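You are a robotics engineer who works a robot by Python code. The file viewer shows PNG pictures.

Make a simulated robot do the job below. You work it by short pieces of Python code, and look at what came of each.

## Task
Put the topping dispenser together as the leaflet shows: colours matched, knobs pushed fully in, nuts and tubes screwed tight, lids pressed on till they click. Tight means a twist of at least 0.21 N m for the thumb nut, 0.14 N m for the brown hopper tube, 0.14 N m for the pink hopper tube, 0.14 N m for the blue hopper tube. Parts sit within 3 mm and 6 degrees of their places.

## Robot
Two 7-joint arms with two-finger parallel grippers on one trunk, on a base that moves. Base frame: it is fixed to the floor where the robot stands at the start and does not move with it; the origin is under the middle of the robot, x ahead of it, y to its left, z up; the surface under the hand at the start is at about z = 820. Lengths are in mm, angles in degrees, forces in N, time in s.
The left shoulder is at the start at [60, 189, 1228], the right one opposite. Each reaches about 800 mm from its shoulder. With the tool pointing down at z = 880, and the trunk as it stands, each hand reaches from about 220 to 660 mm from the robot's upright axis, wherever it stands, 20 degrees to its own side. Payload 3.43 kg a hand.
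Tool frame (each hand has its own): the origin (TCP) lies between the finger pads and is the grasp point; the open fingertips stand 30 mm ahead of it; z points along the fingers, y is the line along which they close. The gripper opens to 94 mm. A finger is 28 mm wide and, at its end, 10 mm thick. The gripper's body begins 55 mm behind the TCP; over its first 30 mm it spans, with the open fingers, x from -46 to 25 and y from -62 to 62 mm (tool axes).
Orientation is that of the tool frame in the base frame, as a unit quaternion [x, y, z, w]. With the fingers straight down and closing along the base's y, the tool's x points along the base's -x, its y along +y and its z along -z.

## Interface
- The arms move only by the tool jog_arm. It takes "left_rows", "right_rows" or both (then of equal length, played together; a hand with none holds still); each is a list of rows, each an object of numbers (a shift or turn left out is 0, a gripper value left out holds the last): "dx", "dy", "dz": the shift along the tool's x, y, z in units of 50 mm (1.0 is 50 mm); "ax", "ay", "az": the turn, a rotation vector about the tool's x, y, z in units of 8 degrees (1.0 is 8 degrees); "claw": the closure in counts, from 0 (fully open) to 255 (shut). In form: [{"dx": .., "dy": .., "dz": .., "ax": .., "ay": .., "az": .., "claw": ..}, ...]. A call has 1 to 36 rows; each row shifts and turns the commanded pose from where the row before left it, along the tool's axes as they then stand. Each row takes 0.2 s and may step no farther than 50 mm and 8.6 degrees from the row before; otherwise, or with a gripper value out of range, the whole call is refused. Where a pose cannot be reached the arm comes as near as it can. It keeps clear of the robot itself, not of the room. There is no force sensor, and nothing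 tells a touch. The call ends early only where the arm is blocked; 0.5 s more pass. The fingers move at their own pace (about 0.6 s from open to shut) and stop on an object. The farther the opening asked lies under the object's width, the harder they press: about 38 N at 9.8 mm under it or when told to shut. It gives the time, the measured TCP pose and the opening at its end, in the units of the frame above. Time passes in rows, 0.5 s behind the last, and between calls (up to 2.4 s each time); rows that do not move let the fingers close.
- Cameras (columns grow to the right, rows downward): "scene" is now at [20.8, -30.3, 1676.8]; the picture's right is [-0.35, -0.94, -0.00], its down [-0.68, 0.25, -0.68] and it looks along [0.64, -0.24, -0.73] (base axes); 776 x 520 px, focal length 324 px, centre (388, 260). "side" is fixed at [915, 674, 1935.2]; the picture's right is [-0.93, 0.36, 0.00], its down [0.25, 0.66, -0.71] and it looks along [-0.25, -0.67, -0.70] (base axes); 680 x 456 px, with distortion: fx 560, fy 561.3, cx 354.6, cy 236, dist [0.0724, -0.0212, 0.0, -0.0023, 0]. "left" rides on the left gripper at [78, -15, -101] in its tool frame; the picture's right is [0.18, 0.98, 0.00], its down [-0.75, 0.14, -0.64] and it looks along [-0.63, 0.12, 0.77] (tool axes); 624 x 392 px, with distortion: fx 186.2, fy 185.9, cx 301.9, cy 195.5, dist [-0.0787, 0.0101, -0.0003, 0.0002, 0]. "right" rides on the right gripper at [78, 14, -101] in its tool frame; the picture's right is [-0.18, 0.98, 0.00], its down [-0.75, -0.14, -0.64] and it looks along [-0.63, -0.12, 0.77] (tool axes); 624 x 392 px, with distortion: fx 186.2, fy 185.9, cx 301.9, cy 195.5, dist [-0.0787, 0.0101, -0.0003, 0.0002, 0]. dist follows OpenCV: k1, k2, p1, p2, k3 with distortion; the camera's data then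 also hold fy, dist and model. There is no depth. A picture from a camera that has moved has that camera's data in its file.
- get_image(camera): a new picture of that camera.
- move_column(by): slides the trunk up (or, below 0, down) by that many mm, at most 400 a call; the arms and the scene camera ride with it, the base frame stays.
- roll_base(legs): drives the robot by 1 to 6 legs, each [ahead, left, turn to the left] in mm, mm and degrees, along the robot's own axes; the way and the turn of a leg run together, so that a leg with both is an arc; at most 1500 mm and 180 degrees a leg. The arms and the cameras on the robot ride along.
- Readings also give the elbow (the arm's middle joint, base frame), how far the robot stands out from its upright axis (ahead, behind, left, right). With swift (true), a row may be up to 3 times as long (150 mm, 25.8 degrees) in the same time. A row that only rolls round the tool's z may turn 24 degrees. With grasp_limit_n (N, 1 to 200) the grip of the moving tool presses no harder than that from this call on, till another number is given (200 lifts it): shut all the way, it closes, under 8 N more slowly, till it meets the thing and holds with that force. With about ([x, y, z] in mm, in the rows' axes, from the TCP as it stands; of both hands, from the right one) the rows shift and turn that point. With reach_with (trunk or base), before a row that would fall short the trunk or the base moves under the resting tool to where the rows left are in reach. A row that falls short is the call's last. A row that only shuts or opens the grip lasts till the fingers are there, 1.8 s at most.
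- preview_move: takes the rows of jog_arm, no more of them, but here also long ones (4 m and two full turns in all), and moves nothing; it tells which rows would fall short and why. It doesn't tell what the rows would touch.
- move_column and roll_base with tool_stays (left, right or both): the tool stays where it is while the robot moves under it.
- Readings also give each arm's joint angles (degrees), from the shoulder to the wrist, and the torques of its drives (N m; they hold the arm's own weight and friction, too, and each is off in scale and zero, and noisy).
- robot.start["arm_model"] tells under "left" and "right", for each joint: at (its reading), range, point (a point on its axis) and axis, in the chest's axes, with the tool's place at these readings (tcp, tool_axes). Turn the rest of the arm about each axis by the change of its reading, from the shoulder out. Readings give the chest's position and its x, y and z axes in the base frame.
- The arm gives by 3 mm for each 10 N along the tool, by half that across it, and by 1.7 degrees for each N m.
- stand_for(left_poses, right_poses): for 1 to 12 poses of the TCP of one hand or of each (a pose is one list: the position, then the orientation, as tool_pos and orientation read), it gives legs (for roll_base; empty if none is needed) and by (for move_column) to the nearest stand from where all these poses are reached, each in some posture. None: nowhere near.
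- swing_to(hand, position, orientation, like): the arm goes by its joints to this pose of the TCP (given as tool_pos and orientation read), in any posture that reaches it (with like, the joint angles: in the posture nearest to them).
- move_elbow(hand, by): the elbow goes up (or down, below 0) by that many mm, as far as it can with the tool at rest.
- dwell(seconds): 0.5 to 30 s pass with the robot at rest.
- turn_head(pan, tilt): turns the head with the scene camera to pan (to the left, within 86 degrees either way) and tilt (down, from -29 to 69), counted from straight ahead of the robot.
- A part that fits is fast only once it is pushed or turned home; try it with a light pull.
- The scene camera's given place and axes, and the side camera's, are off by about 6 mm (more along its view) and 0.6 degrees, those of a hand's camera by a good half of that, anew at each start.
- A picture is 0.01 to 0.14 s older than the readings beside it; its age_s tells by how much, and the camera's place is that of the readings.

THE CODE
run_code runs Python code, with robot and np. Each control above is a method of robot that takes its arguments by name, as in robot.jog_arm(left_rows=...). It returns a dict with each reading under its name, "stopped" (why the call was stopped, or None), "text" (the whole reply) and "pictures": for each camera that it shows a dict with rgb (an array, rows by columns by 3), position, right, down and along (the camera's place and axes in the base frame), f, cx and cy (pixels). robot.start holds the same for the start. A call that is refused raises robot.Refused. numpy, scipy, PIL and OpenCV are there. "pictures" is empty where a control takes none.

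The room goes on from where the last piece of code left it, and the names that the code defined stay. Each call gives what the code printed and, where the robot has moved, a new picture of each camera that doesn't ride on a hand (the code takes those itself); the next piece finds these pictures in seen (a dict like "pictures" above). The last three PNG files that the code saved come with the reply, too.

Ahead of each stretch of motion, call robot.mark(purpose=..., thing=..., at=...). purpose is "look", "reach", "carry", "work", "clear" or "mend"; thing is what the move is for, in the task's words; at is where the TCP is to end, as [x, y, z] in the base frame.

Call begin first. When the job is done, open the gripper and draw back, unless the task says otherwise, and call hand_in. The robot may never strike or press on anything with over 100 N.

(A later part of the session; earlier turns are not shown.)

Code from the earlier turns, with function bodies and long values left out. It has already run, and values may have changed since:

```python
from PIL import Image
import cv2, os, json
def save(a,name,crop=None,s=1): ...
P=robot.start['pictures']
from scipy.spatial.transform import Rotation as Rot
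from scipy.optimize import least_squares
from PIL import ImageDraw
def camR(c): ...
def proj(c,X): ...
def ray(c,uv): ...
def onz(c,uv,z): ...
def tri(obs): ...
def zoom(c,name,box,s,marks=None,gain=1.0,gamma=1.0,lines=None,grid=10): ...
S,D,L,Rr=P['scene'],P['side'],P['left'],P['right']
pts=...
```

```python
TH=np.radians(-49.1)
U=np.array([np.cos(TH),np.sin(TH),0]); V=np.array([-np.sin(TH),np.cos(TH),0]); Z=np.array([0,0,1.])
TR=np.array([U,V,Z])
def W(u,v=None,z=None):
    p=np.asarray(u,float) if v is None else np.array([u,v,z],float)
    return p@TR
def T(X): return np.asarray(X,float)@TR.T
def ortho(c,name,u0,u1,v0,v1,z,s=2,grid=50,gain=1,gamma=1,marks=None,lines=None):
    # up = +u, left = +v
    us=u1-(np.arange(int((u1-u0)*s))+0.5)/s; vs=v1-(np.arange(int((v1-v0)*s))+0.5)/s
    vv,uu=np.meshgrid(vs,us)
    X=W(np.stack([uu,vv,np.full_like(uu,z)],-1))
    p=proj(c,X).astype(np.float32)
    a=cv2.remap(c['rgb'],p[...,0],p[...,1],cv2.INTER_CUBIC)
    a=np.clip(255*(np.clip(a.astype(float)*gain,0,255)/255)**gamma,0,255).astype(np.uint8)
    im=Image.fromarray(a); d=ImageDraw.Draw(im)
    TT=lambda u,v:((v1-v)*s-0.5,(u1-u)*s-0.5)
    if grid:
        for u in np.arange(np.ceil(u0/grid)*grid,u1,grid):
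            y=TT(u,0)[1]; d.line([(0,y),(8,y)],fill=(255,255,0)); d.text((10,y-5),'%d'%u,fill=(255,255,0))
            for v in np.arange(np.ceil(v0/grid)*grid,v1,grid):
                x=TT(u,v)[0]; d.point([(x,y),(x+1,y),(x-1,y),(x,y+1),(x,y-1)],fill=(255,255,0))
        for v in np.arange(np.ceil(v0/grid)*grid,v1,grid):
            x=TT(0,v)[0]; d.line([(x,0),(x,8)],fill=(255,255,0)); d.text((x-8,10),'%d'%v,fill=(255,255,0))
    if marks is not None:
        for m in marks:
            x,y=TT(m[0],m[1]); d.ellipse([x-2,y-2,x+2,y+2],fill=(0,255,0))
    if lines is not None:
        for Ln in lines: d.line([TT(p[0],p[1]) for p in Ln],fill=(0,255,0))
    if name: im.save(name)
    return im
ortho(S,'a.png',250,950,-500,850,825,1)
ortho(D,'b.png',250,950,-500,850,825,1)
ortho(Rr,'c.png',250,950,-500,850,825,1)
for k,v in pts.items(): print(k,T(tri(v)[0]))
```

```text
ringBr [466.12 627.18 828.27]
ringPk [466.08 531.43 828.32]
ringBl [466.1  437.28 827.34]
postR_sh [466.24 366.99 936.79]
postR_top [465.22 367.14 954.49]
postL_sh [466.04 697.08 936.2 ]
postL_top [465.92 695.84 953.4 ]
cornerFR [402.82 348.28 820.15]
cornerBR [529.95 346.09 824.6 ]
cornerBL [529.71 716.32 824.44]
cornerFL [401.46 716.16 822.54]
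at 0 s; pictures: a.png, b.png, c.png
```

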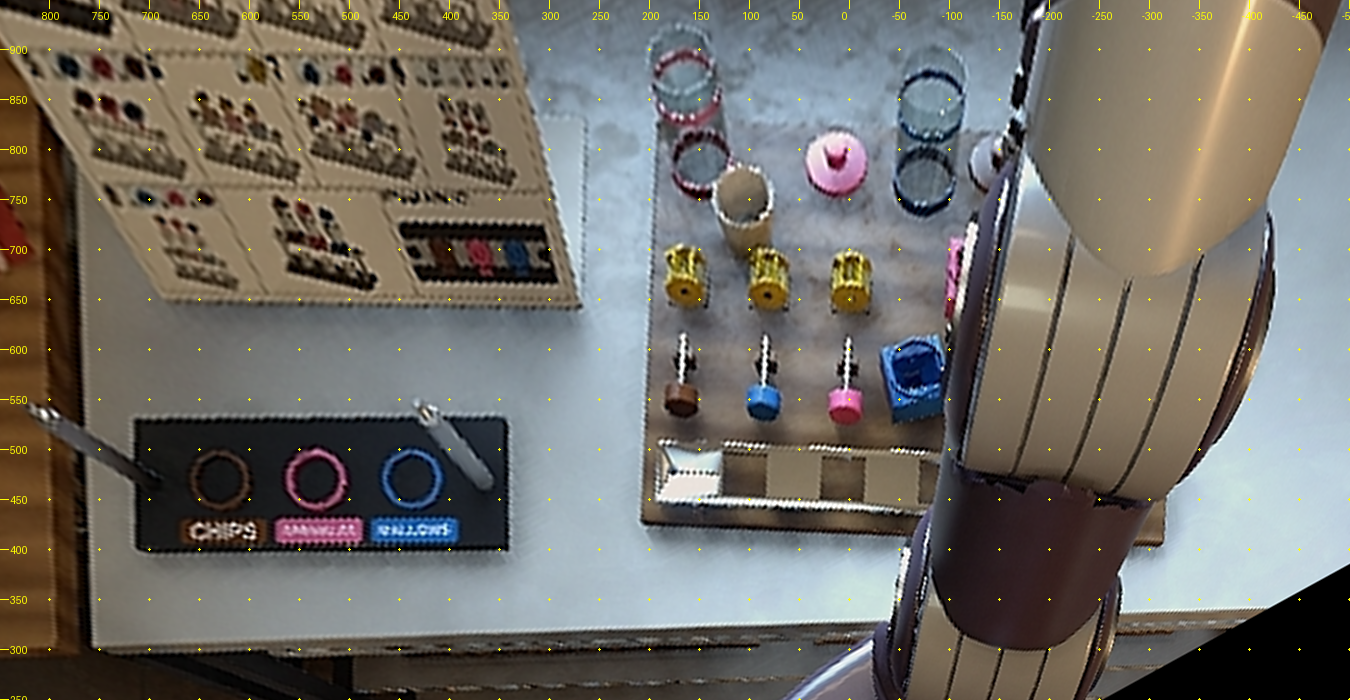

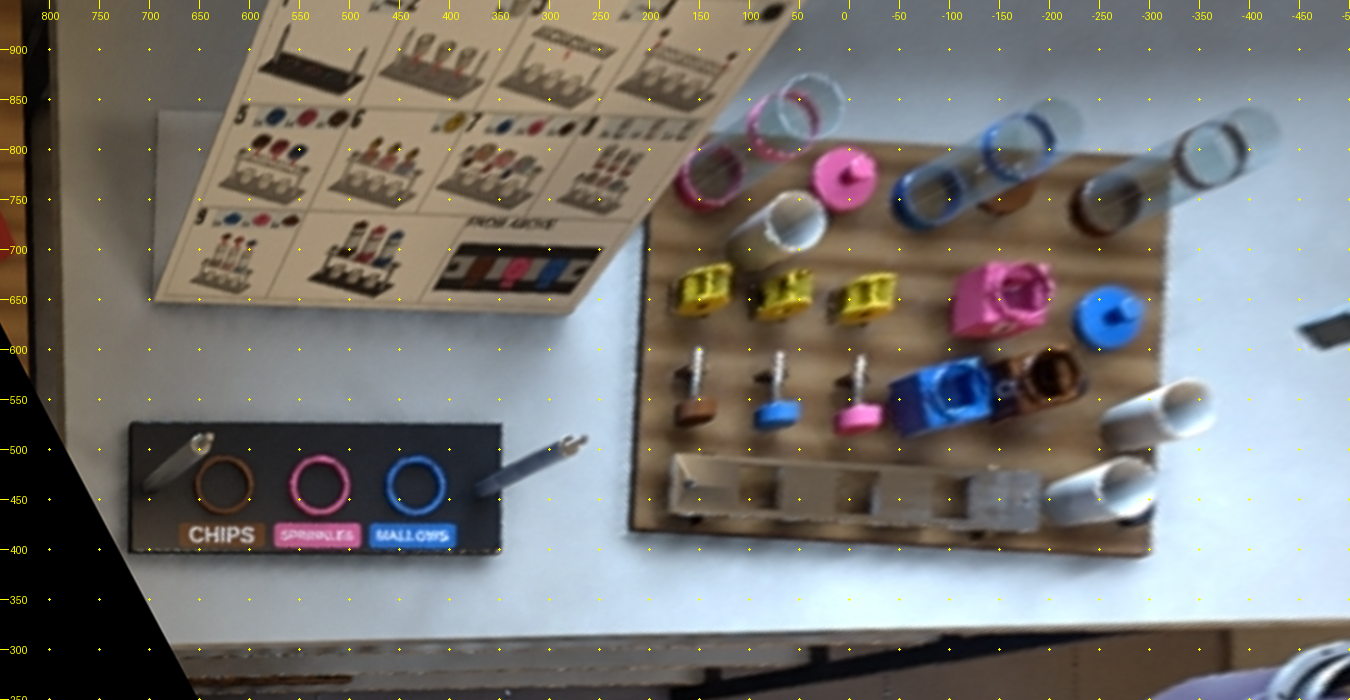

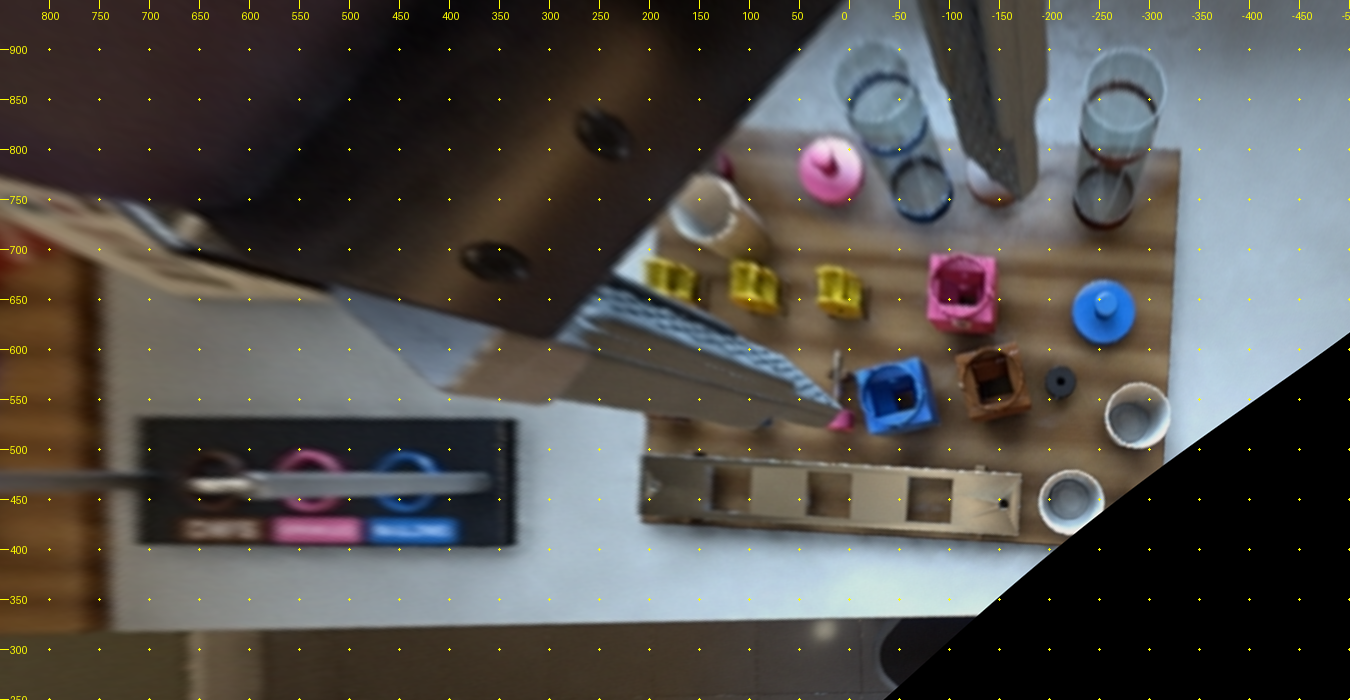

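```python
zoom(D,'a.png',(380,130,680,456),3.5,gamma=0.6,grid=20)
zoom(Rr,'b.png',(370,0,560,130),6,gamma=0.5)
AM=robot.start['arm_model']
def fk(hand,q,allp=False):
    m=AM[hand]; R=np.eye(3); t=np.zeros(3); ps=[]
    for i in range(7):
        a=np.array(m['axis'][i]); a/=np.linalg.norm(a); p=np.array(m['point'][i])
        ps.append(R@p+t)
        Ri=Rot.from_rotvec(a*np.radians(q[i]-m['at'][i])).as_matrix()
        t=R@(p-Ri@p)+t; R=R@Ri
    tcp=R@np.array(m['tcp'])+t; ax=R@np.array(m['tool_axes']).T
    return (tcp,ax,np.array(ps)) if allp else (tcp,ax)
print(fk('right',[0,0,0,0,0,0,0],True))
print(fk('left',[0,0,0,0,0,0,0],True))
import inspect
print([x for x in dir(robot) if not x.startswith('_')])
def Rdown(yaw): # yaw relative to table frame; 0: tool x toward -u (camera on the near side), closing along v
    a=TH+np.radians(yaw); f=np.array([np.cos(a),np.sin(a),0]); l=np.array([-np.sin(a),np.cos(a),0])
    return np.array([-f,l,-Z]).T
def pose(p,R): return list(map(float,p))+list(map(float,Rot.from_matrix(R).as_quat()))
for ps in ([(447,-222,860),(466,437,870)],[(532,-282,860),(466,627,870)],[(712,92,860),(466,697,970)],[(750,-255,920),(466,627,1100)]):
    r=robot.stand_for(right_poses=[pose(W(p),Rdown(0)) for p in ps]); print(r)
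```

```text
(array([  57.45, -187.47,  793.52]), array([[ 1., -0., -0.],
       [ 0.,  1.,  0.],
       [ 0., -0.,  1.]]), array([[  58.6 , -188.1 ,  -99.4 ],
       [  58.46, -188.  ,    0.6 ],
       [  58.28, -187.87,  159.36],
       [  92.78, -187.78,  318.12],
       [  58.  , -187.74,  404.6 ],
       [  57.77, -187.57,  588.52],
       [  57.63, -187.54,  658.52]]))
(array([ 57.41, 190.19, 793.25]), array([[ 1., -0., -0.],
       [ 0.,  1.,  0.],
       [ 0., -0.,  1.]]), array([[ 58.6 , 189.6 , -99.7 ],
       [ 58.5 , 189.7 ,   0.3 ],
       [ 58.3 , 189.8 , 159.14],
       [ 92.79, 189.86, 317.88],
       [ 57.91, 189.92, 404.34],
       [ 57.7 , 190.1 , 588.25],
       [ 57.61, 190.1 , 658.25]]))
['Refused', 'start']
{'stopped': None, 'text': 'legs: [[150.0, 75.0, 0.0]]\nby: 0.0', 'legs': [[150.0, 75.0, 0.0]], 'by': 0.0, 'pictures': {}}
{'stopped': None, 'text': 'legs: [[150.0, 75.0, 0.0], [0.0, 0.0, 15.0]]\nby: -100.0', 'legs': [[150.0, 75.0, 0.0], [0.0, 0.0, 15.0]], 'by': -100.0, 'pictures': {}}
{'stopped': None, 'text': 'legs: [[225.0, 75.0, 0.0], [0.0, 0.0, 30.0]]\nby: 0.0', 'legs': [[225.0, 75.0, 0.0], [0.0, 0.0, 30.0]], 'by': 0.0, 'pictures': {}}
{'stopped': None, 'text': 'legs: None\nby: None', 'legs': None, 'by': None, 'pictures': {}}
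at 0 s; pictures: scene, side, a.png, b.png
```

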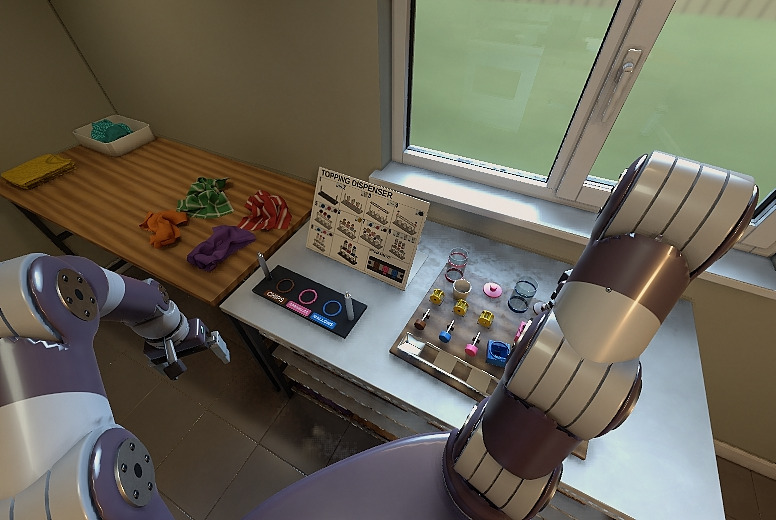

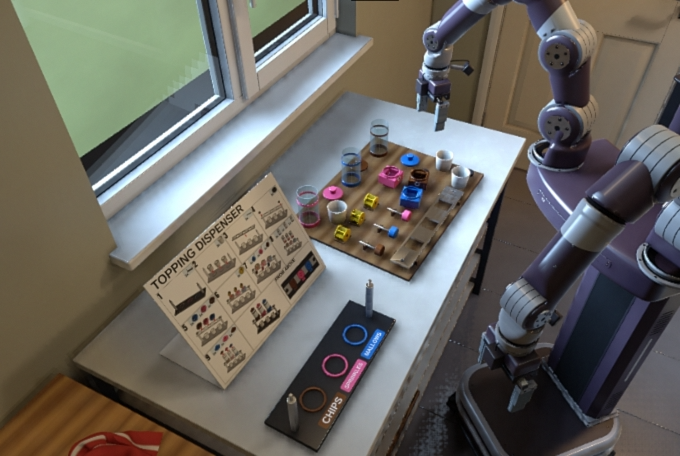

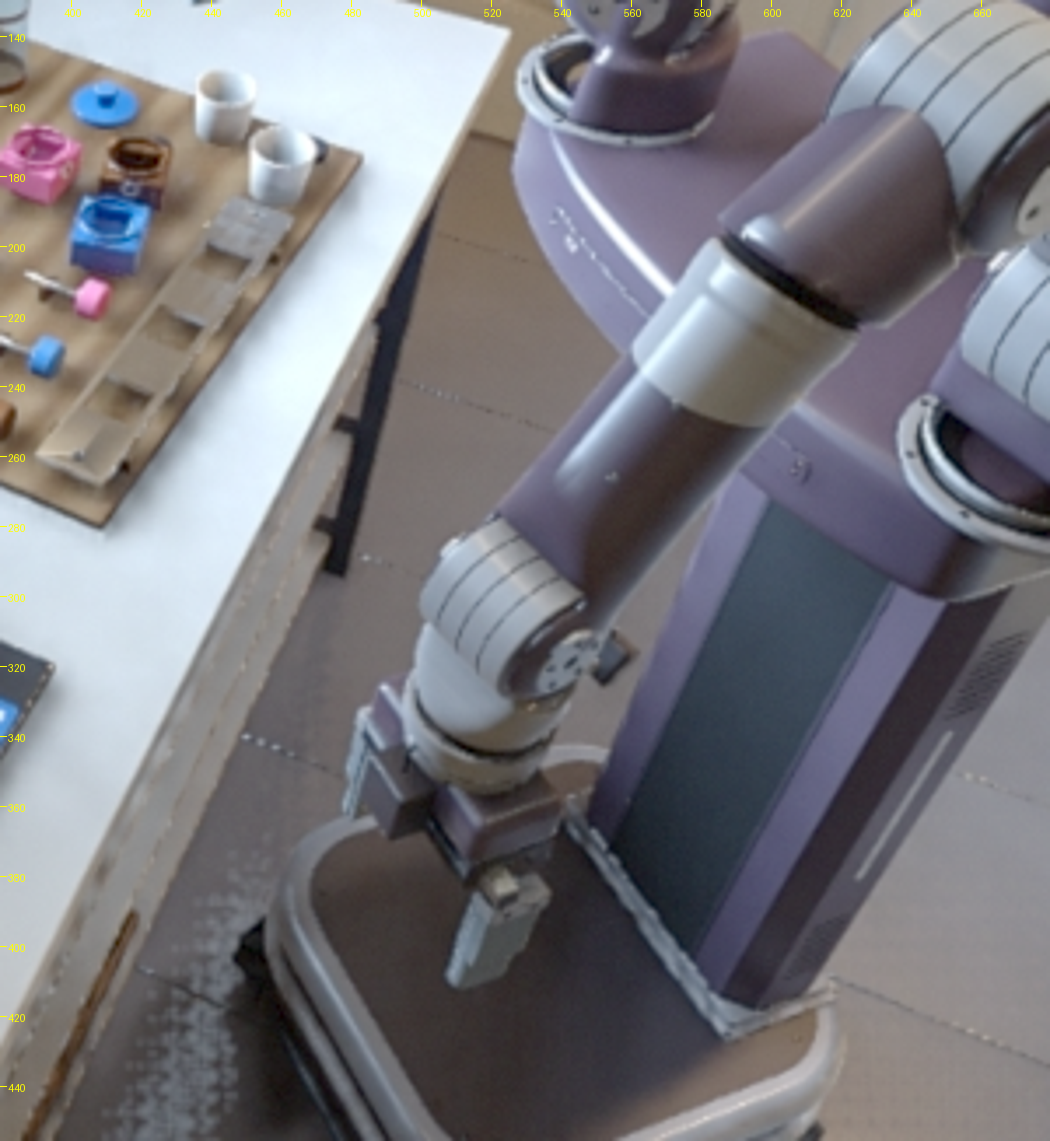

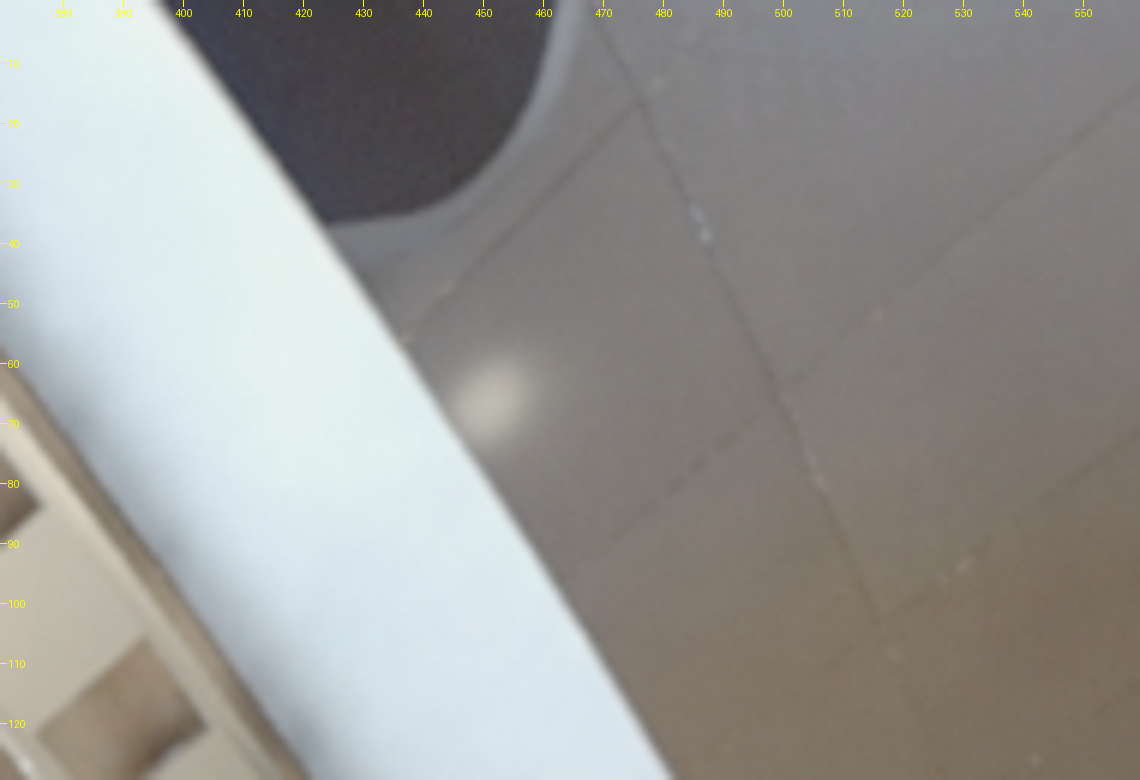

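```python
for z in (150,200,250,300):
    print(z,[onz(D,p,z)[:2].round() for p in [(457,395),(463,375),(480,362),(500,452),(618,430),(570,456),(545,342)]], onz(Rr,(455,30),z).round(), onz(Rr,(430,40),z).round())
print('wheel',onz(D,(447,403),30))
print('table leg foot',T(onz(D,(475,293),0)))
print('table edge',[T(onz(D,p,820)).round() for p in [(525,138),(460,290),(380,440)]],[T(onz(S,p,820)).round() for p in [(220,306),(330,368),(640,510)]])
print('leg L',T(onz(S,(290,395),0)))
# leaflet corners
for k,v in {'TL':[(S,(319.3,166.7)),(D,(143.5,286)),(L,(109,354))],'TR':[(S,(429.5,203)),(D,(270.5,172))],'BL':[(S,(305.7,246.5)),(D,(224.5,389))],'BR':[(S,(404,290)),(D,(325.5,268)),(L,(36,152))]}.items():
    X,e=tri(v); print(k,T(X),e)
print(robot.start['text'])
```

```text
150 [array([ 216., -149.]), array([ 157., -212.]), array([  72., -237.]), array([183.,  78.]), array([-222.,  148.]), array([-20., 166.]), array([-201., -228.])] [195. 215. 150.] [220. 104. 150.]
200 [array([ 235., -126.]), array([ 179., -187.]), array([  96., -212.]), array([203.,  95.]), array([-190.,  162.]), array([  6., 180.]), array([-170., -203.])] [194. 181. 200.] [217.  76. 200.]
250 [array([ 255., -103.]), array([ 200., -162.]), array([ 120., -186.]), array([224., 111.]), array([-158.,  177.]), array([ 32., 195.]), array([-139., -178.])] [192. 148. 250.] [215.  48. 250.]
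300 [array([274., -80.]), array([ 221., -137.]), array([ 143., -161.]), array([244., 128.]), array([-126.,  192.]), array([ 59., 209.]), array([-108., -153.])] [190. 115. 300.] [212.  20. 300.]
wheel [ 218.92 -188.7    30.  ]
table leg foot [ 374.63 -533.01    0.  ]
table edge [array([ 336., -559.,  820.]), array([291., 182., 820.]), array([296., 637., 820.])] [array([307., 758., 820.]), array([307., 327., 820.]), array([ 365., -428.,  820.])]
leg L [349.09 738.02   0.  ]
TL [ 800.91  689.42 1080.07] [0.67, 0.57, 1.17]
TR [ 788.75  268.35 1082.  ] [1.02, 1.24]
BL [654.31 691.75 816.51] [0.55, 0.93]
BR [645.43 274.2  812.81] [1.92, 2.19, 2.62]
time: 0.0
left_tool_pos: [458.6, 249.0, 1037.6]
left_orientation: [0.0, 1.0, 0.0, -0.001]
left_gripper_width: 94.0
left_joint angles: [8.6, 28.6, 20.8, 95.6, 0.0, 35.0, -8.6]
left_joint torques: [1.05, -13.11, -8.71, -3.76, 0.14, -0.03, 0.16]
left_elbow: [273.9, 221.0, 1442.9]
right_tool_pos: [239.4, -499.6, 1106.8]
right_orientation: [0.0, 1.0, 0.0, -0.001]
right_gripper_width: 93.9
right_joint angles: [60.2, 16.8, 14.1, 109.3, 0.0, 39.8, -60.2]
right_joint torques: [-0.3, -9.78, -7.8, -4.51, -0.07, -0.07, 0.07]
right_elbow: [136.6, -326.4, 1496.7]
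trunk travel left (down, up): [-800.0, 190.0]
robot x, y, heading: [-1.0, -0.7, -0.0]
stands out: [507.0, 230.0, 311.0, 562.0]
chest position: [1.1, 0.1, 1228.0]
chest axes: [[1.0, 0.0, -0.0012], [0.0, 1.0, 0.0007], [0.0012, -0.0007, 1.0]]
head pan, tilt: [-20.3, 46.7]
at 0 s; pictures: none, as the robot has not moved
```

```python
from scipy.ndimage import map_coordinates, gaussian_filter
def circ(c,r,n=60,a0=0,a1=360,axis='z'):
    a=np.radians(np.linspace(a0,a1,n)); c=np.asarray(c,float)
    if axis=='z': return c+np.stack([r*np.cos(a),r*np.sin(a),0*a],-1)
    return c+np.stack([0*a,r*np.cos(a),r*np.sin(a)],-1)
def seg(a,b,n=20): return np.linspace(np.asarray(a,float),np.asarray(b,float),n)
def edges(c,uv,rng=2.0,pol=0,chan=None,mode='edge',thr=3):
    # uv polyline; returns edge points found along the normals, the normals and the strength
    img=c['rgb'].astype(float)
    t=np.gradient(uv,axis=0); t/=np.linalg.norm(t,axis=1,keepdims=True)+1e-9; n=np.stack([t[:,1],-t[:,0]],-1)
    s=np.arange(-rng-1,rng+1.01,0.1)
    pp=uv[:,None,:]+s[None,:,None]*n[:,None,:]
    prof=0
    for o in (-0.7,0,0.7):
        q=pp+o*t[:,None,:]
        prof=prof+np.stack([map_coordinates(img[...,k],[q[...,1],q[...,0]],order=3,mode='nearest') for k in range(3)],-1)/3
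    if chan is not None: prof=(prof@np.asarray(chan,float))[...,None]
    if mode=='edge':
        g=(prof[:,10:]-prof[:,:-10]); ss=s[5:-5]
        g=np.linalg.norm(g,axis=-1)/np.sqrt(g.shape[-1]) if pol==0 else pol*g.mean(-1)
    else:
        g=(2*prof[:,10:-10]-prof[:,:-20]-prof[:,20:]); ss=s[10:-10]; g=(pol or 1)*g.mean(-1)
    g=gaussian_filter(g,(0,2))
    i=g.argmax(1); st=g.max(1)
    ok=(i>0)&(i<len(ss)-1)&(st>thr)&(uv[:,0]>2)&(uv[:,0]<img.shape[1]-3)&(uv[:,1]>2)&(uv[:,1]<img.shape[0]-3)
    return uv+ss[i][:,None]*n,n,ok
def efit(model,x0,rngs=(3,2,1.2),prior=None,fs=0.3,verbose=True):
    # model(x)-> list of (cam, table-frame polyline, edge options)
    x=np.array(x0,float)
    for rg in rngs:
        E=[edges(c,proj(c,W(P3)),rg,**o) for c,P3,o in model(x)]
        def res(x):
            r=[((proj(c,W(P3))-e)*n).sum(1)[ok] for (c,P3,o),(e,n,ok) in zip(model(x),E)]
            if prior is not None: r.append((x-np.array(x0))/np.array(prior)*fs)
            return np.concatenate(r)
        s=least_squares(res,x,loss='soft_l1',f_scale=fs); x=s.x
    r=res(x)
    if verbose: print('fit',x,'n',len(r),'rms %.2f med %.2f'%(r.std(),np.median(abs(r))))
    return x,E
def show(c,name,curves,pad=15,s=None,**k):
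    Ls=[proj(c,W(np.asarray(P3,float))) for P3 in curves]; a=np.concatenate(Ls)
    H_,W_=c['rgb'].shape[:2]
    box=(max(0,a[:,0].min()-pad),max(0,a[:,1].min()-pad),min(W_,a[:,0].max()+pad),min(H_,a[:,1].max()+pad))
    if s is None: s=min(1100/(box[2]-box[0]),900/(box[3]-box[1]),12)
    return zoom(c,name,box,s,lines=Ls,**k)
for k,v in {'cupA':[(Rr,(299.7,20)),(D,(460,170.6))],'cupB':[(Rr,(235.7,41.3)),(D,(443.8,154.6))],'nut1':[(Rr,(264,90))],'lidBlue':[(Rr,(224,109)),(D,(409.7,155))],
  'brHoleR':[(Rr,(331.8,51.5)),(D,(452.7,190.6))],'brHoleL':[(Rr,(427,170.5)),(D,(401.6,259.5))],'boardFL':[(S,(389.5,350.5)),(D,(408.3,279.5))],'boardBR':[(Rr,(167.3,145.3))],'brCornerFL':[(Rr,(442.6,162.3)),(D,(408.5,267.7))],'brCornerBL':[(Rr,(418.5,179.3)),(D,(390,259.3))],'brCornerFR':[(Rr,(339,27.7)),(D,(463.3,191.7))]}.items():
    if len(v)>1: X,e=tri(v); print(k,T(X),e)
```

```text
cupA [ 449.58 -219.47  872.8 ] [0.29, 0.11]
cupB [ 525.73 -278.84  867.87] [0.33, 0.14]
lidBlue [ 632.66 -253.01  847.72] [1.35, 0.77]
brHoleR [ 445.85 -156.59  841.71] [0.96, 0.44]
brHoleL [463.57 176.53 843.95] [1.33, 1.1]
boardFL [428.05 208.74 818.03] [1.5, 1.61]
brCornerFL [431.66 190.89 839.97] [0.89, 0.73]
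brCornerBL [491.5  187.45 840.64] [0.9, 0.79]
brCornerFR [ 416.12 -169.28  839.57] [0.77, 0.33]
at 0 s; pictures: none, as the robot has not moved
```

```python
from scipy.spatial.transform import Slerp
LOG=[]; PICS={}
ST=robot.start
def meas(hand='right',r=None):
    r=r or ST
    return np.array(r[hand+'_tool_pos'],float),Rot.from_quat(r[hand+'_orientation']).as_matrix()
CMD={h:meas(h) for h in ('left','right')}
CLAW={'left':0,'right':0}
def claw(w): return float(np.clip(255*(1-w/94.),0,255))
def yawof(R):
    f=T(-R[:,0]); return np.degrees(np.arctan2(f[1],f[0]))
def upd(r):
    global ST
    ST=r; LOG.append({k:v for k,v in r.items() if k not in('pictures','text')}|{'cmd':dict(CMD)})
def status(hand='right'):
    p,R=meas(hand); pc,Rc=CMD[hand]
    print('t',ST['time'],hand,'tcp',T(p),'yaw %.2f'%yawof(R),'err',T(p-pc),'roterr',T(np.degrees(Rot.from_matrix(R@Rc.T).as_rotvec())),'w',ST[hand+'_gripper_width'],'stop',ST['stopped'])
    print('   q',ST[hand+'_joint angles'],'tau',ST[hand+'_joint torques'])
def plan(hand,wps,v=45,w=8.0,acc=18,blend=40,vend=None,start=None):
    # wps: list of (table-frame position, R or yaw or None, width or None)
    p0,R0=start or CMD[hand]
    Ps=[p0];Rs=[R0];Cs=[CLAW[hand]]
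    for wp in wps:
        Ps.append(W(np.array(wp[0],float))); r=wp[1] if len(wp)>1 else None
        Rs.append(Rs[-1] if r is None else (Rdown(r) if np.isscalar(r) else r))
        Cs.append(Cs[-1] if len(wp)<3 or wp[2] is None else claw(wp[2]))
    n=len(Ps)-1
    rv=[Rot.from_matrix(Rs[i].T@Rs[i+1]).as_rotvec() for i in range(n)]
    Ls=[max(np.linalg.norm(Ps[i+1]-Ps[i]),np.degrees(np.linalg.norm(rv[i]))*v/w,1e-6) for i in range(n)]
    cum=np.r_[0,np.cumsum(Ls)]
    bl=blend if not np.isscalar(blend) else [blend]*(n-1)
    b=[0]+[min(bl[i],Ls[i]*(0.5 if i>0 else 0.9),Ls[i+1]*(0.5 if i<n-2 else 0.9)) for i in range(n-1)]+[0]
    def ramp(x,bb):
        if bb<=0: return max(x,0)
        return 0 if x<-bb else (x if x>bb else (x+bb)**2/(4*bb))
    def at(s):
        fr=[(ramp(s-cum[i],b[i])-ramp(s-cum[i+1],b[i+1]))/Ls[i] for i in range(n)]
        p=Ps[0]+sum(f*(Ps[i+1]-Ps[i]) for i,f in enumerate(fr)); R=Rs[0]
        for i,f in enumerate(fr): R=R@Rot.from_rotvec(rv[i]*f).as_matrix()
        return p,R,Cs[0]+sum(f*(Cs[i+1]-Cs[i]) for i,f in enumerate(fr))
    Lt=cum[-1]; N=1
    ae=vend or acc
    while True:
        st=np.minimum(np.minimum((np.arange(N)+0.7)*acc,(np.arange(N)[::-1]+0.7)*ae),v)
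        if st.sum()>=Lt: break
        N+=1
    ss=np.cumsum(st)*Lt/st.sum()
    return [at(s) for s in ss]
def torows(hand,seq,start=None):
    p,R=start or CMD[hand]; rows=[]
    for p2,R2,c in seq:
        d=R.T@(p2-p)/50; a=np.degrees(Rot.from_matrix(R.T@R2).as_rotvec())/8
        rows.append(dict(dx=float(d[0]),dy=float(d[1]),dz=float(d[2]),ax=float(a[0]),ay=float(a[1]),az=float(a[2]),claw=float(round(c))))
        p,R=p2,R2
    return rows
def play(hand,seq,quiet=False,**kw):
    for i in range(0,len(seq),36):
        part=seq[i:i+36]
        r=robot.jog_arm(**{hand+'_rows':torows(hand,part)},**kw)
        CMD[hand]=(part[-1][0],part[-1][1]); CLAW[hand]=part[-1][2]; upd(r)
        if r['stopped']: print('STOPPED',r['text']); break
    if not quiet: status(hand)
    return r
def check(hand,seq):
    r=robot.preview_move(**{hand+'_rows':torows(hand,seq[:36])}); return r['text']
def go(wps,hand='right',kw={},**k): return play(hand,plan(hand,wps,**k),**kw)
def grip(w,hand='right',**kw):
    p,R=CMD[hand]; return play(hand,[(p,R,claw(w))],**kw)
def mark(purpose,thing,p): robot.mark(purpose=purpose,thing=thing,at=[float(x) for x in W(np.array(p,float))])
def snap(name,cam='right'):
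    r=robot.get_image(camera=cam); c=dict(r['pictures'][cam]); 
    if cam in CMD: c['tcp']=meas(cam); c['cmd']=CMD[cam]; c['w']=ST[cam+'_gripper_width']; c['q']=ST[cam+'_joint angles']
    c['cam']=cam; PICS[name]=c; return c
c=snap('r0'); 
tgt=(449.5,-219.5,945)
seq=plan('right',[((455,-215,990),49.1),(tgt,49.1,80)])
print(len(seq),check('right',seq))
mark('reach','cup',tgt)
play('right',seq)
c=snap('cupA_h'); save(c,'a.png',None,2)
print(ST['text'])
print({k:v for k,v in c.items() if k!='rgb'})
```

```text
7 every row is in reach
t 2.5 right tcp [ 448.16 -219.26  946.1 ] yaw 49.10 err [-1.34  0.24  1.1 ] roterr [0. 0. 0.] w 80.3 stop None
   q [77.1, 29.3, 30.7, 113.0, 0.5, 6.9, -77.5] tau [-0.43, -10.61, -6.9, -1.67, -0.1, -0.05, 0.09]
time: 2.5
left_tool_pos: [458.7, 248.5, 1038.0]
left_orientation: [0.0, 1.0, 0.001, -0.001]
left_gripper_width: 94.0
left_joint angles: [8.6, 28.6, 20.7, 95.5, -0.1, 35.2, -8.5]
left_joint torques: [0.44, -12.99, -8.73, -3.65, 0.09, -0.03, 0.16]
left_elbow: [275.1, 221.1, 1445.1]
right_tool_pos: [127.7, -482.3, 946.1]
right_orientation: [0.0, 1.0, 0.0, 0.0]
right_gripper_width: 80.3
right_joint angles: [77.1, 29.3, 30.7, 113.0, 0.5, 6.9, -77.5]
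right_joint torques: [-0.43, -10.61, -6.9, -1.67, -0.1, -0.05, 0.09]
right_elbow: [113.7, -418.5, 1416.5]
right joints allow a turn about the tool's z of: [250.0, -90.0]
trunk travel left (down, up): [-800.0, 190.0]
robot x, y, heading: [-1.0, -0.7, -0.0]
stands out: [507.0, 230.0, 310.0, 537.0]
chest position: [0.8, -0.2, 1228.0]
chest axes: [[1.0, 0.0, -0.0009], [0.0, 1.0, 0.0009], [0.0009, -0.0009, 1.0]]
head pan, tilt: [-20.3, 46.7]
{'position': array([  49.9, -468.3, 1047.3]), 'right': array([ 0.18,  0.98, -0.  ]), 'down': array([ 0.75, -0.14,  0.64]), 'along': array([ 0.63, -0.12, -0.77]), 'f': 186.2, 'cx': 301.9, 'cy': 195.5, 'fy': 185.9, 'dist': array([-0.08,  0.01, -0.  ,  0.  ,  0.  ]), 'model': 'radial', 'age_s': 0.03, 'tcp': (array([ 127.7, -482.3,  946.1]), array([[-1.,  0.,  0.],
       [ 0.,  1.,  0.],
       [ 0.,  0., -1.]])), 'cmd': (array([ 128.4 , -483.47,  945.  ]), array([[-1.,  0., -0.],
       [ 0.,  1.,  0.],
       [-0.,  0., -1.]])), 'w': 80.3, 'q': [77.1, 29.3, 30.7, 113.0, 0.5, 6.9, -77.5], 'cam': 'right'}
at 2 s; pictures: scene, side, a.png
```

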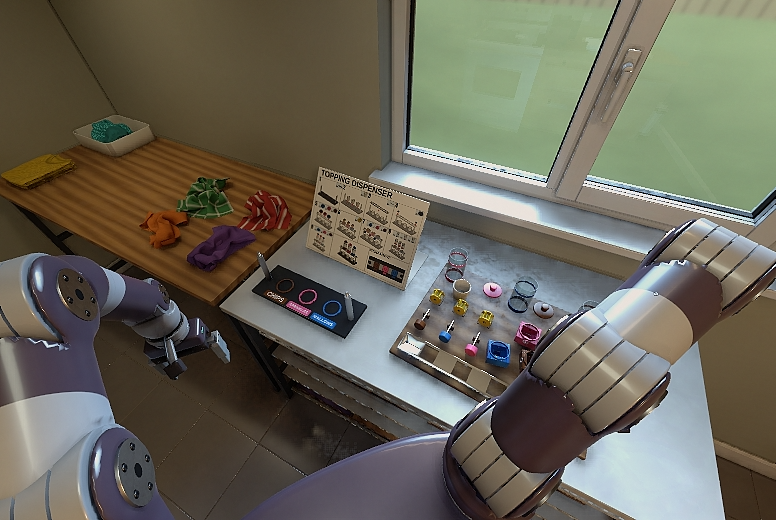

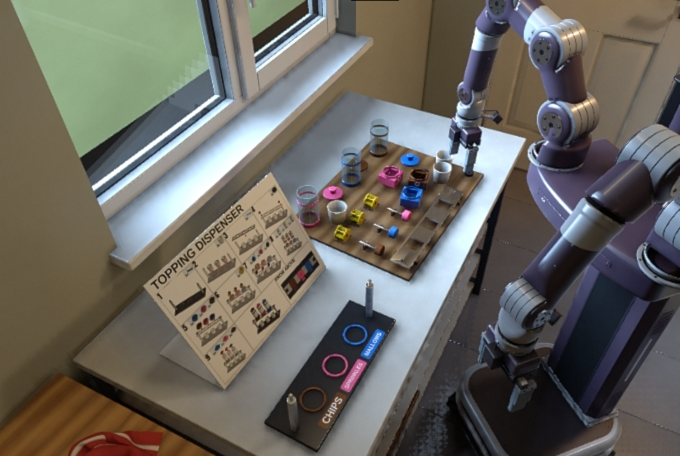

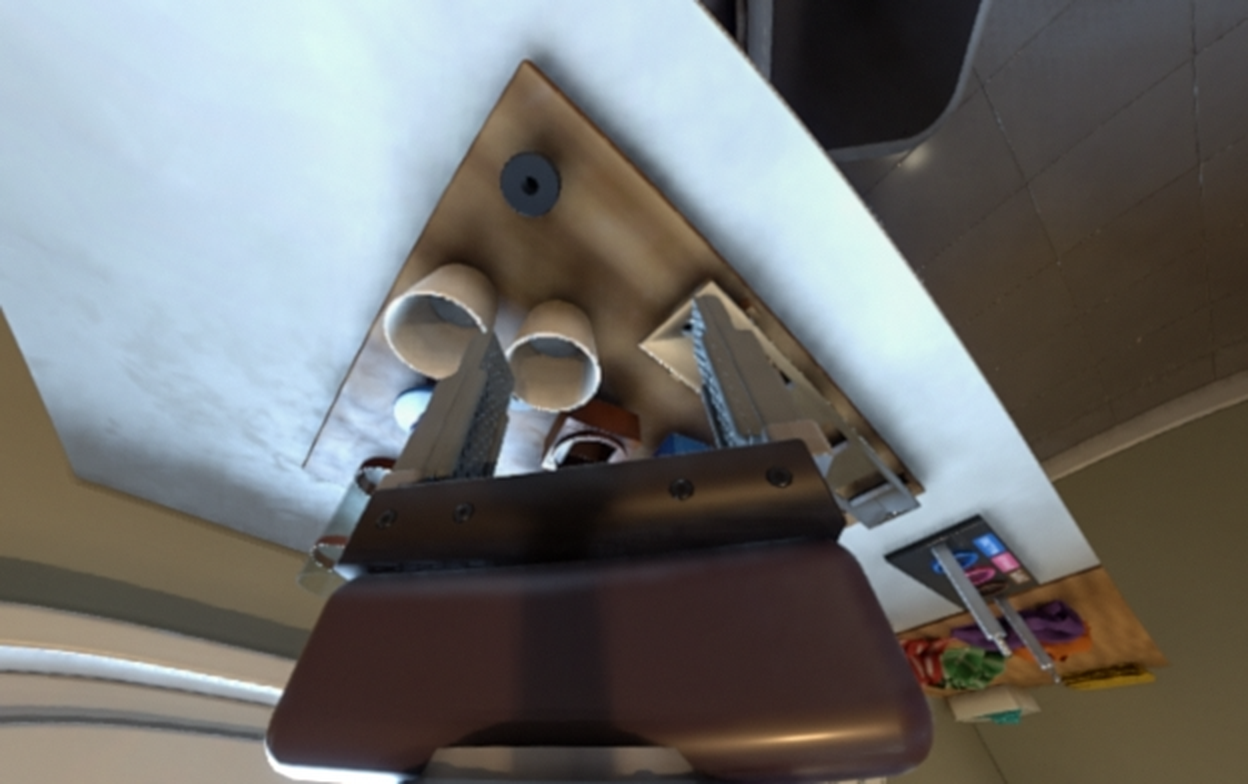

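```python
D1=seen['side']
a=zoom(D,None,(400,110,510,220),6); b=zoom(D1,None,(400,110,510,220),6)
im=Image.new('RGB',(a.width*2,a.height)); im.paste(a,(0,0)); im.paste(b,(a.width,0)); im.save('a.png')
c=PICS['cupA_h']
show(c,'b.png',[circ((449.5,-219.5,872),28),circ((525.7,-278.8,872),28),circ((565,-210,838),15)],pad=70)
ortho(c,'c.png',350,700,-350,-50,872,3)
print(T(tri([(c,(276.5,186)),(D1,(441,166))])[0]))
```

```text
[ 507.69 -210.93  874.61]
at 2 s; pictures: a.png, b.png, c.png
```

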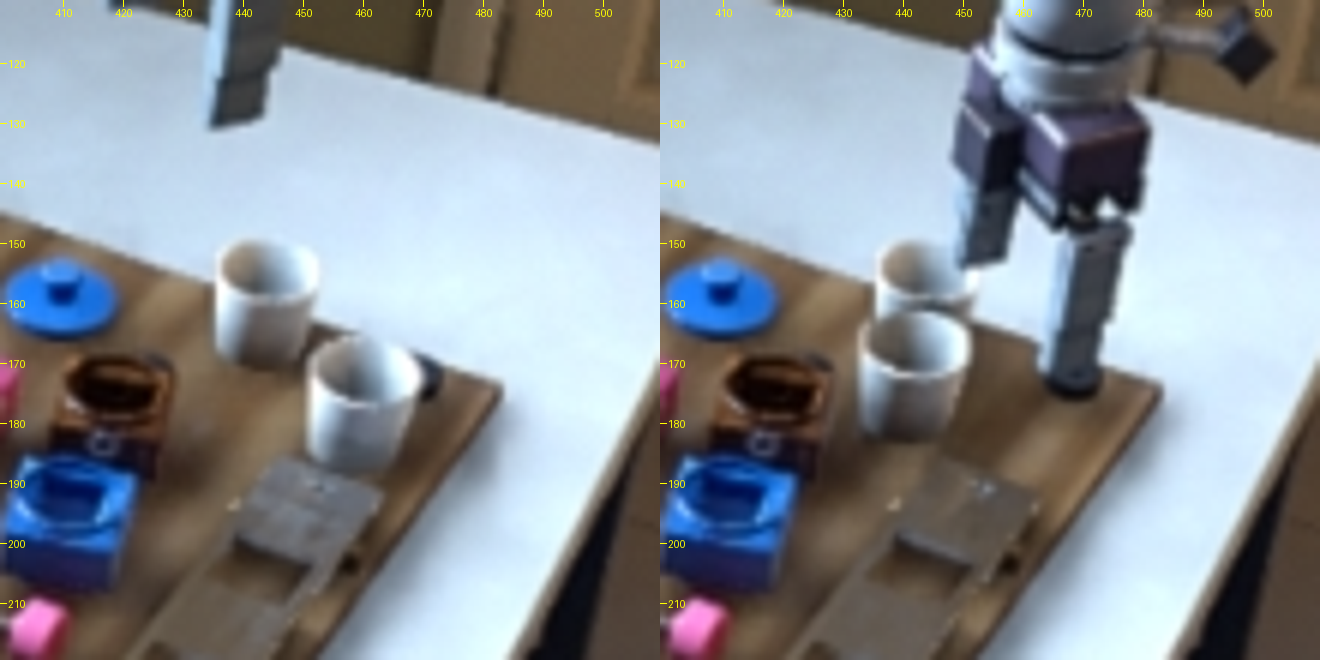

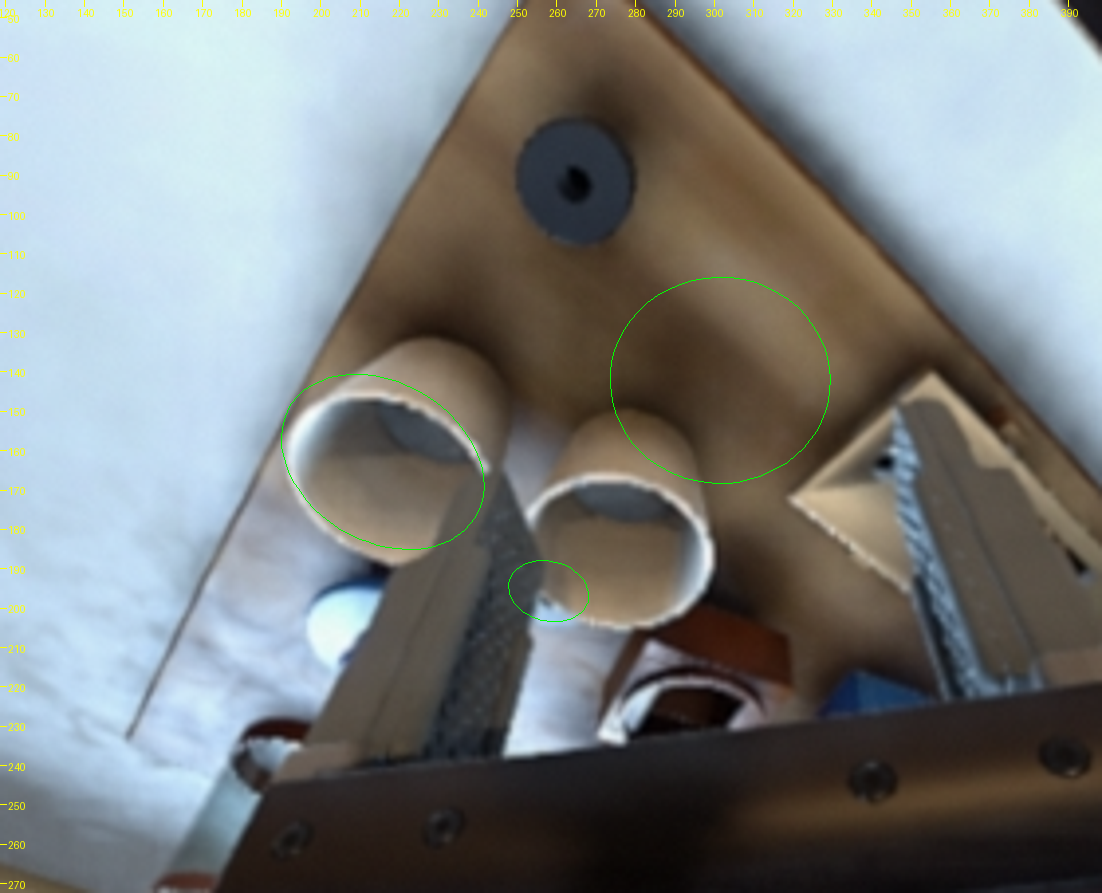

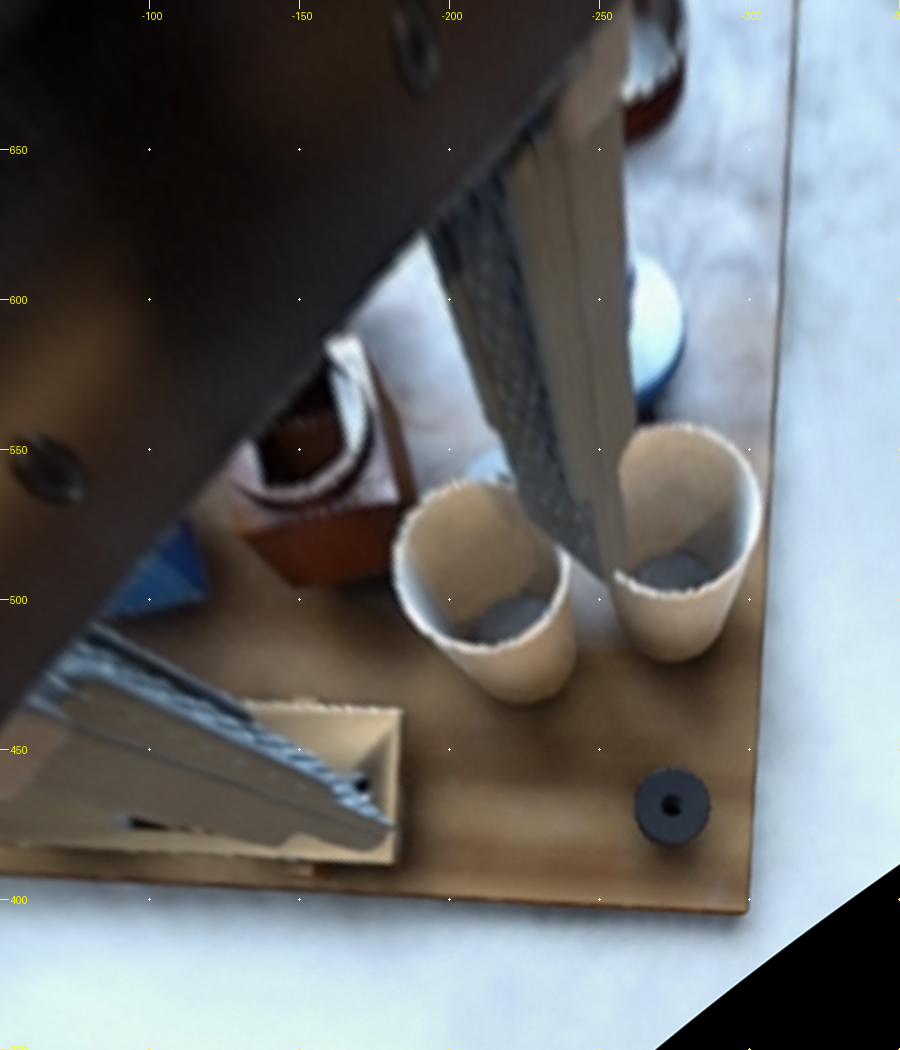

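```python
c=PICS['cupA_h']; r0=PICS['r0']
ro=dict(mode='ridge',pol=1)
# cup B from both views
def mB(x): return [(r0,circ(x[:3],x[3]),ro),(c,circ(x[:3],x[3],40,-30,30),ro),(c,circ(x[:3],x[3],40,140,330),ro)]
xB,E=efit(mB,[528,-280,875,27.5],rngs=(5,3,1.5))
def mA(x): return [(c,circ((x[0],x[1],xB[2]),x[2],60,0,280),ro)]
xA,E=efit(mA,[511,-211,27.5],rngs=(5,3,1.5))
show(c,'a.png',[circ(xB[:3],xB[3]),circ((xA[0],xA[1],xB[2]),xA[2]),circ((xA[0],xA[1],826),24),circ((xB[0],xB[1],826),24)],pad=20)
show(r0,'b.png',[circ(xB[:3],xB[3]),circ((xB[0],xB[1],828),22.5)],pad=20)
```

```text
fit [ 526.12 -275.4   876.62   27.03] n 140 rms 0.37 med 0.20
fit [ 508.32 -212.06   27.27] n 60 rms 0.23 med 0.10
at 2 s; pictures: a.png, b.png
```

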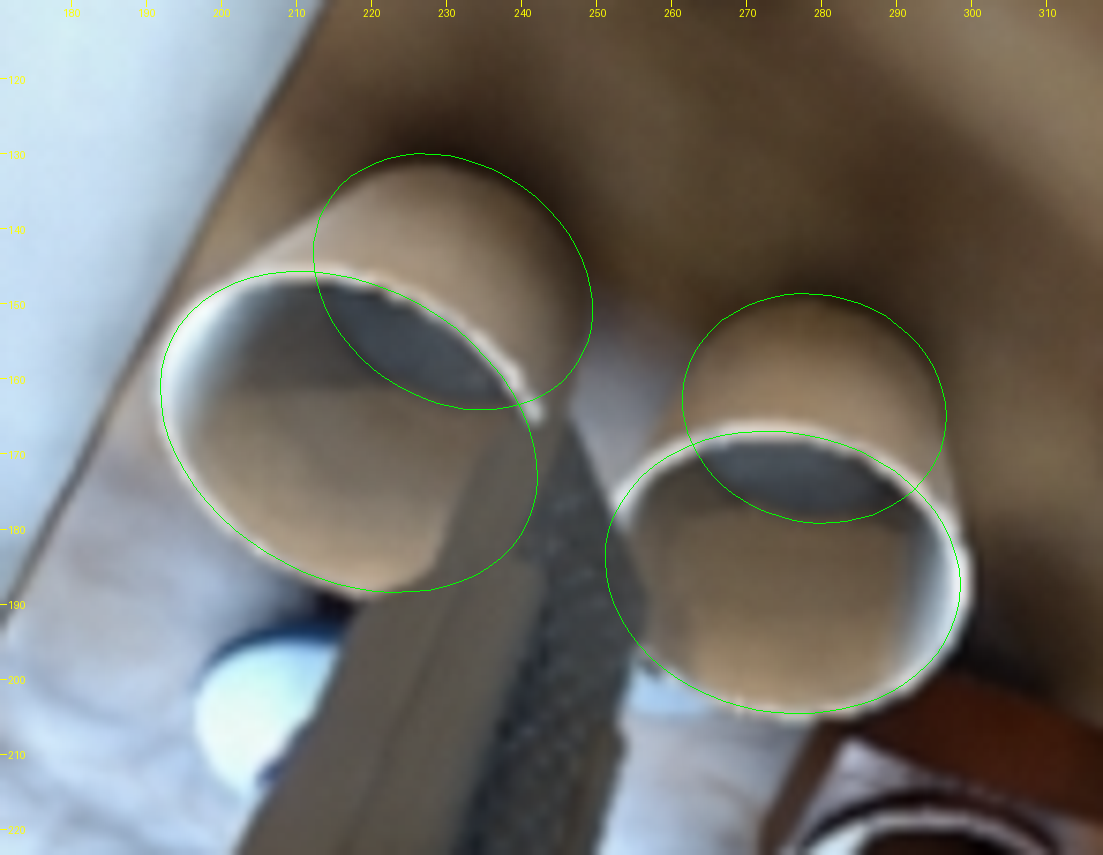

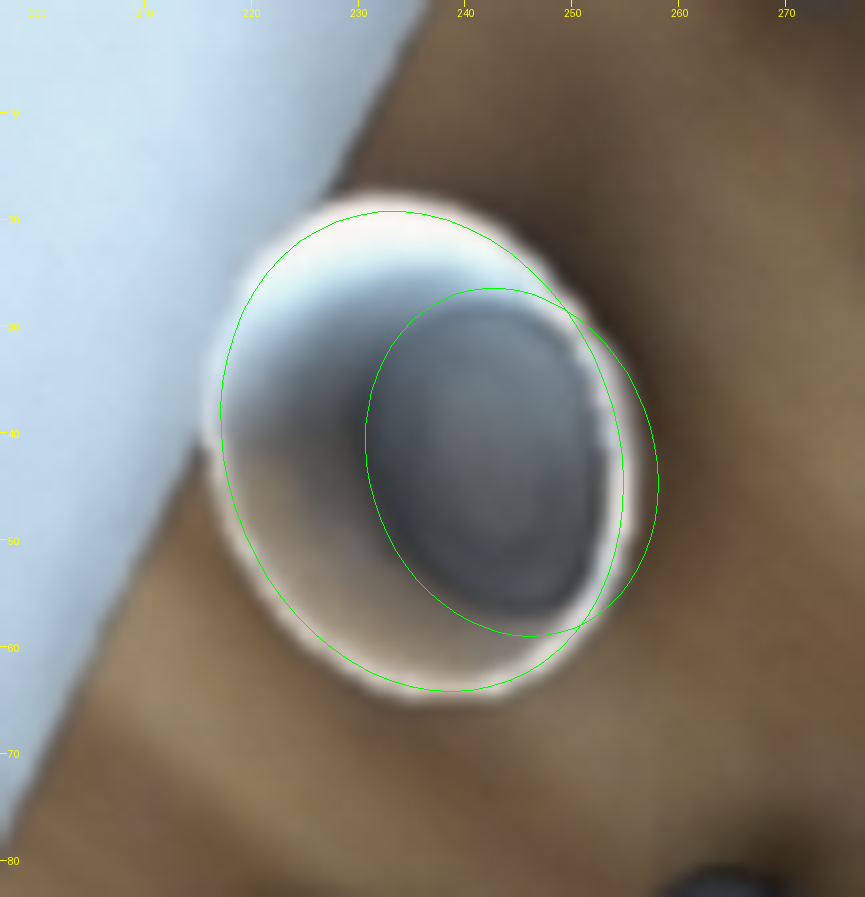

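```python
tgt=(508.5,-212,918)
mark('reach','cup',tgt)
go([((505,-212,938),78,76),(tgt,80,76)])
c=snap('cupA_h2')
def mA(x): return [(c,circ((x[0],x[1],876.6),x[2],60,0,360),ro)]
xA2,E=efit(mA,[508,-212,27.3],rngs=(5,3,1.5))
show(c,'a.png',[circ((xA2[0],xA2[1],876.6),xA2[2]),circ((xA2[0],xA2[1],826),23)],pad=70)
save(c,'b.png',None,2)
print(T(c['position']), T(c['cmd'][0]+c['cmd'][1]@np.array([78,14,-101])))
```

```text
t 4.4 right tcp [ 507.55 -212.1   917.2 ] yaw 80.06 err [-0.95 -0.1  -0.8 ] roterr [ 0.26 -0.25  0.06] w 76.0 stop None
   q [71.8, 39.1, 27.8, 100.9, 1.6, 12.1, -104.3] tau [-0.08, -12.51, -7.11, -2.11, 0.01, -0.16, 0.04]
fit [ 505.78 -206.85   27.36] n 60 rms 0.20 med 0.11
[ 479.6  -286.98 1019.6 ] [ 481.17 -286.38 1019.  ]
at 4 s; pictures: scene, side, a.png, b.png
```

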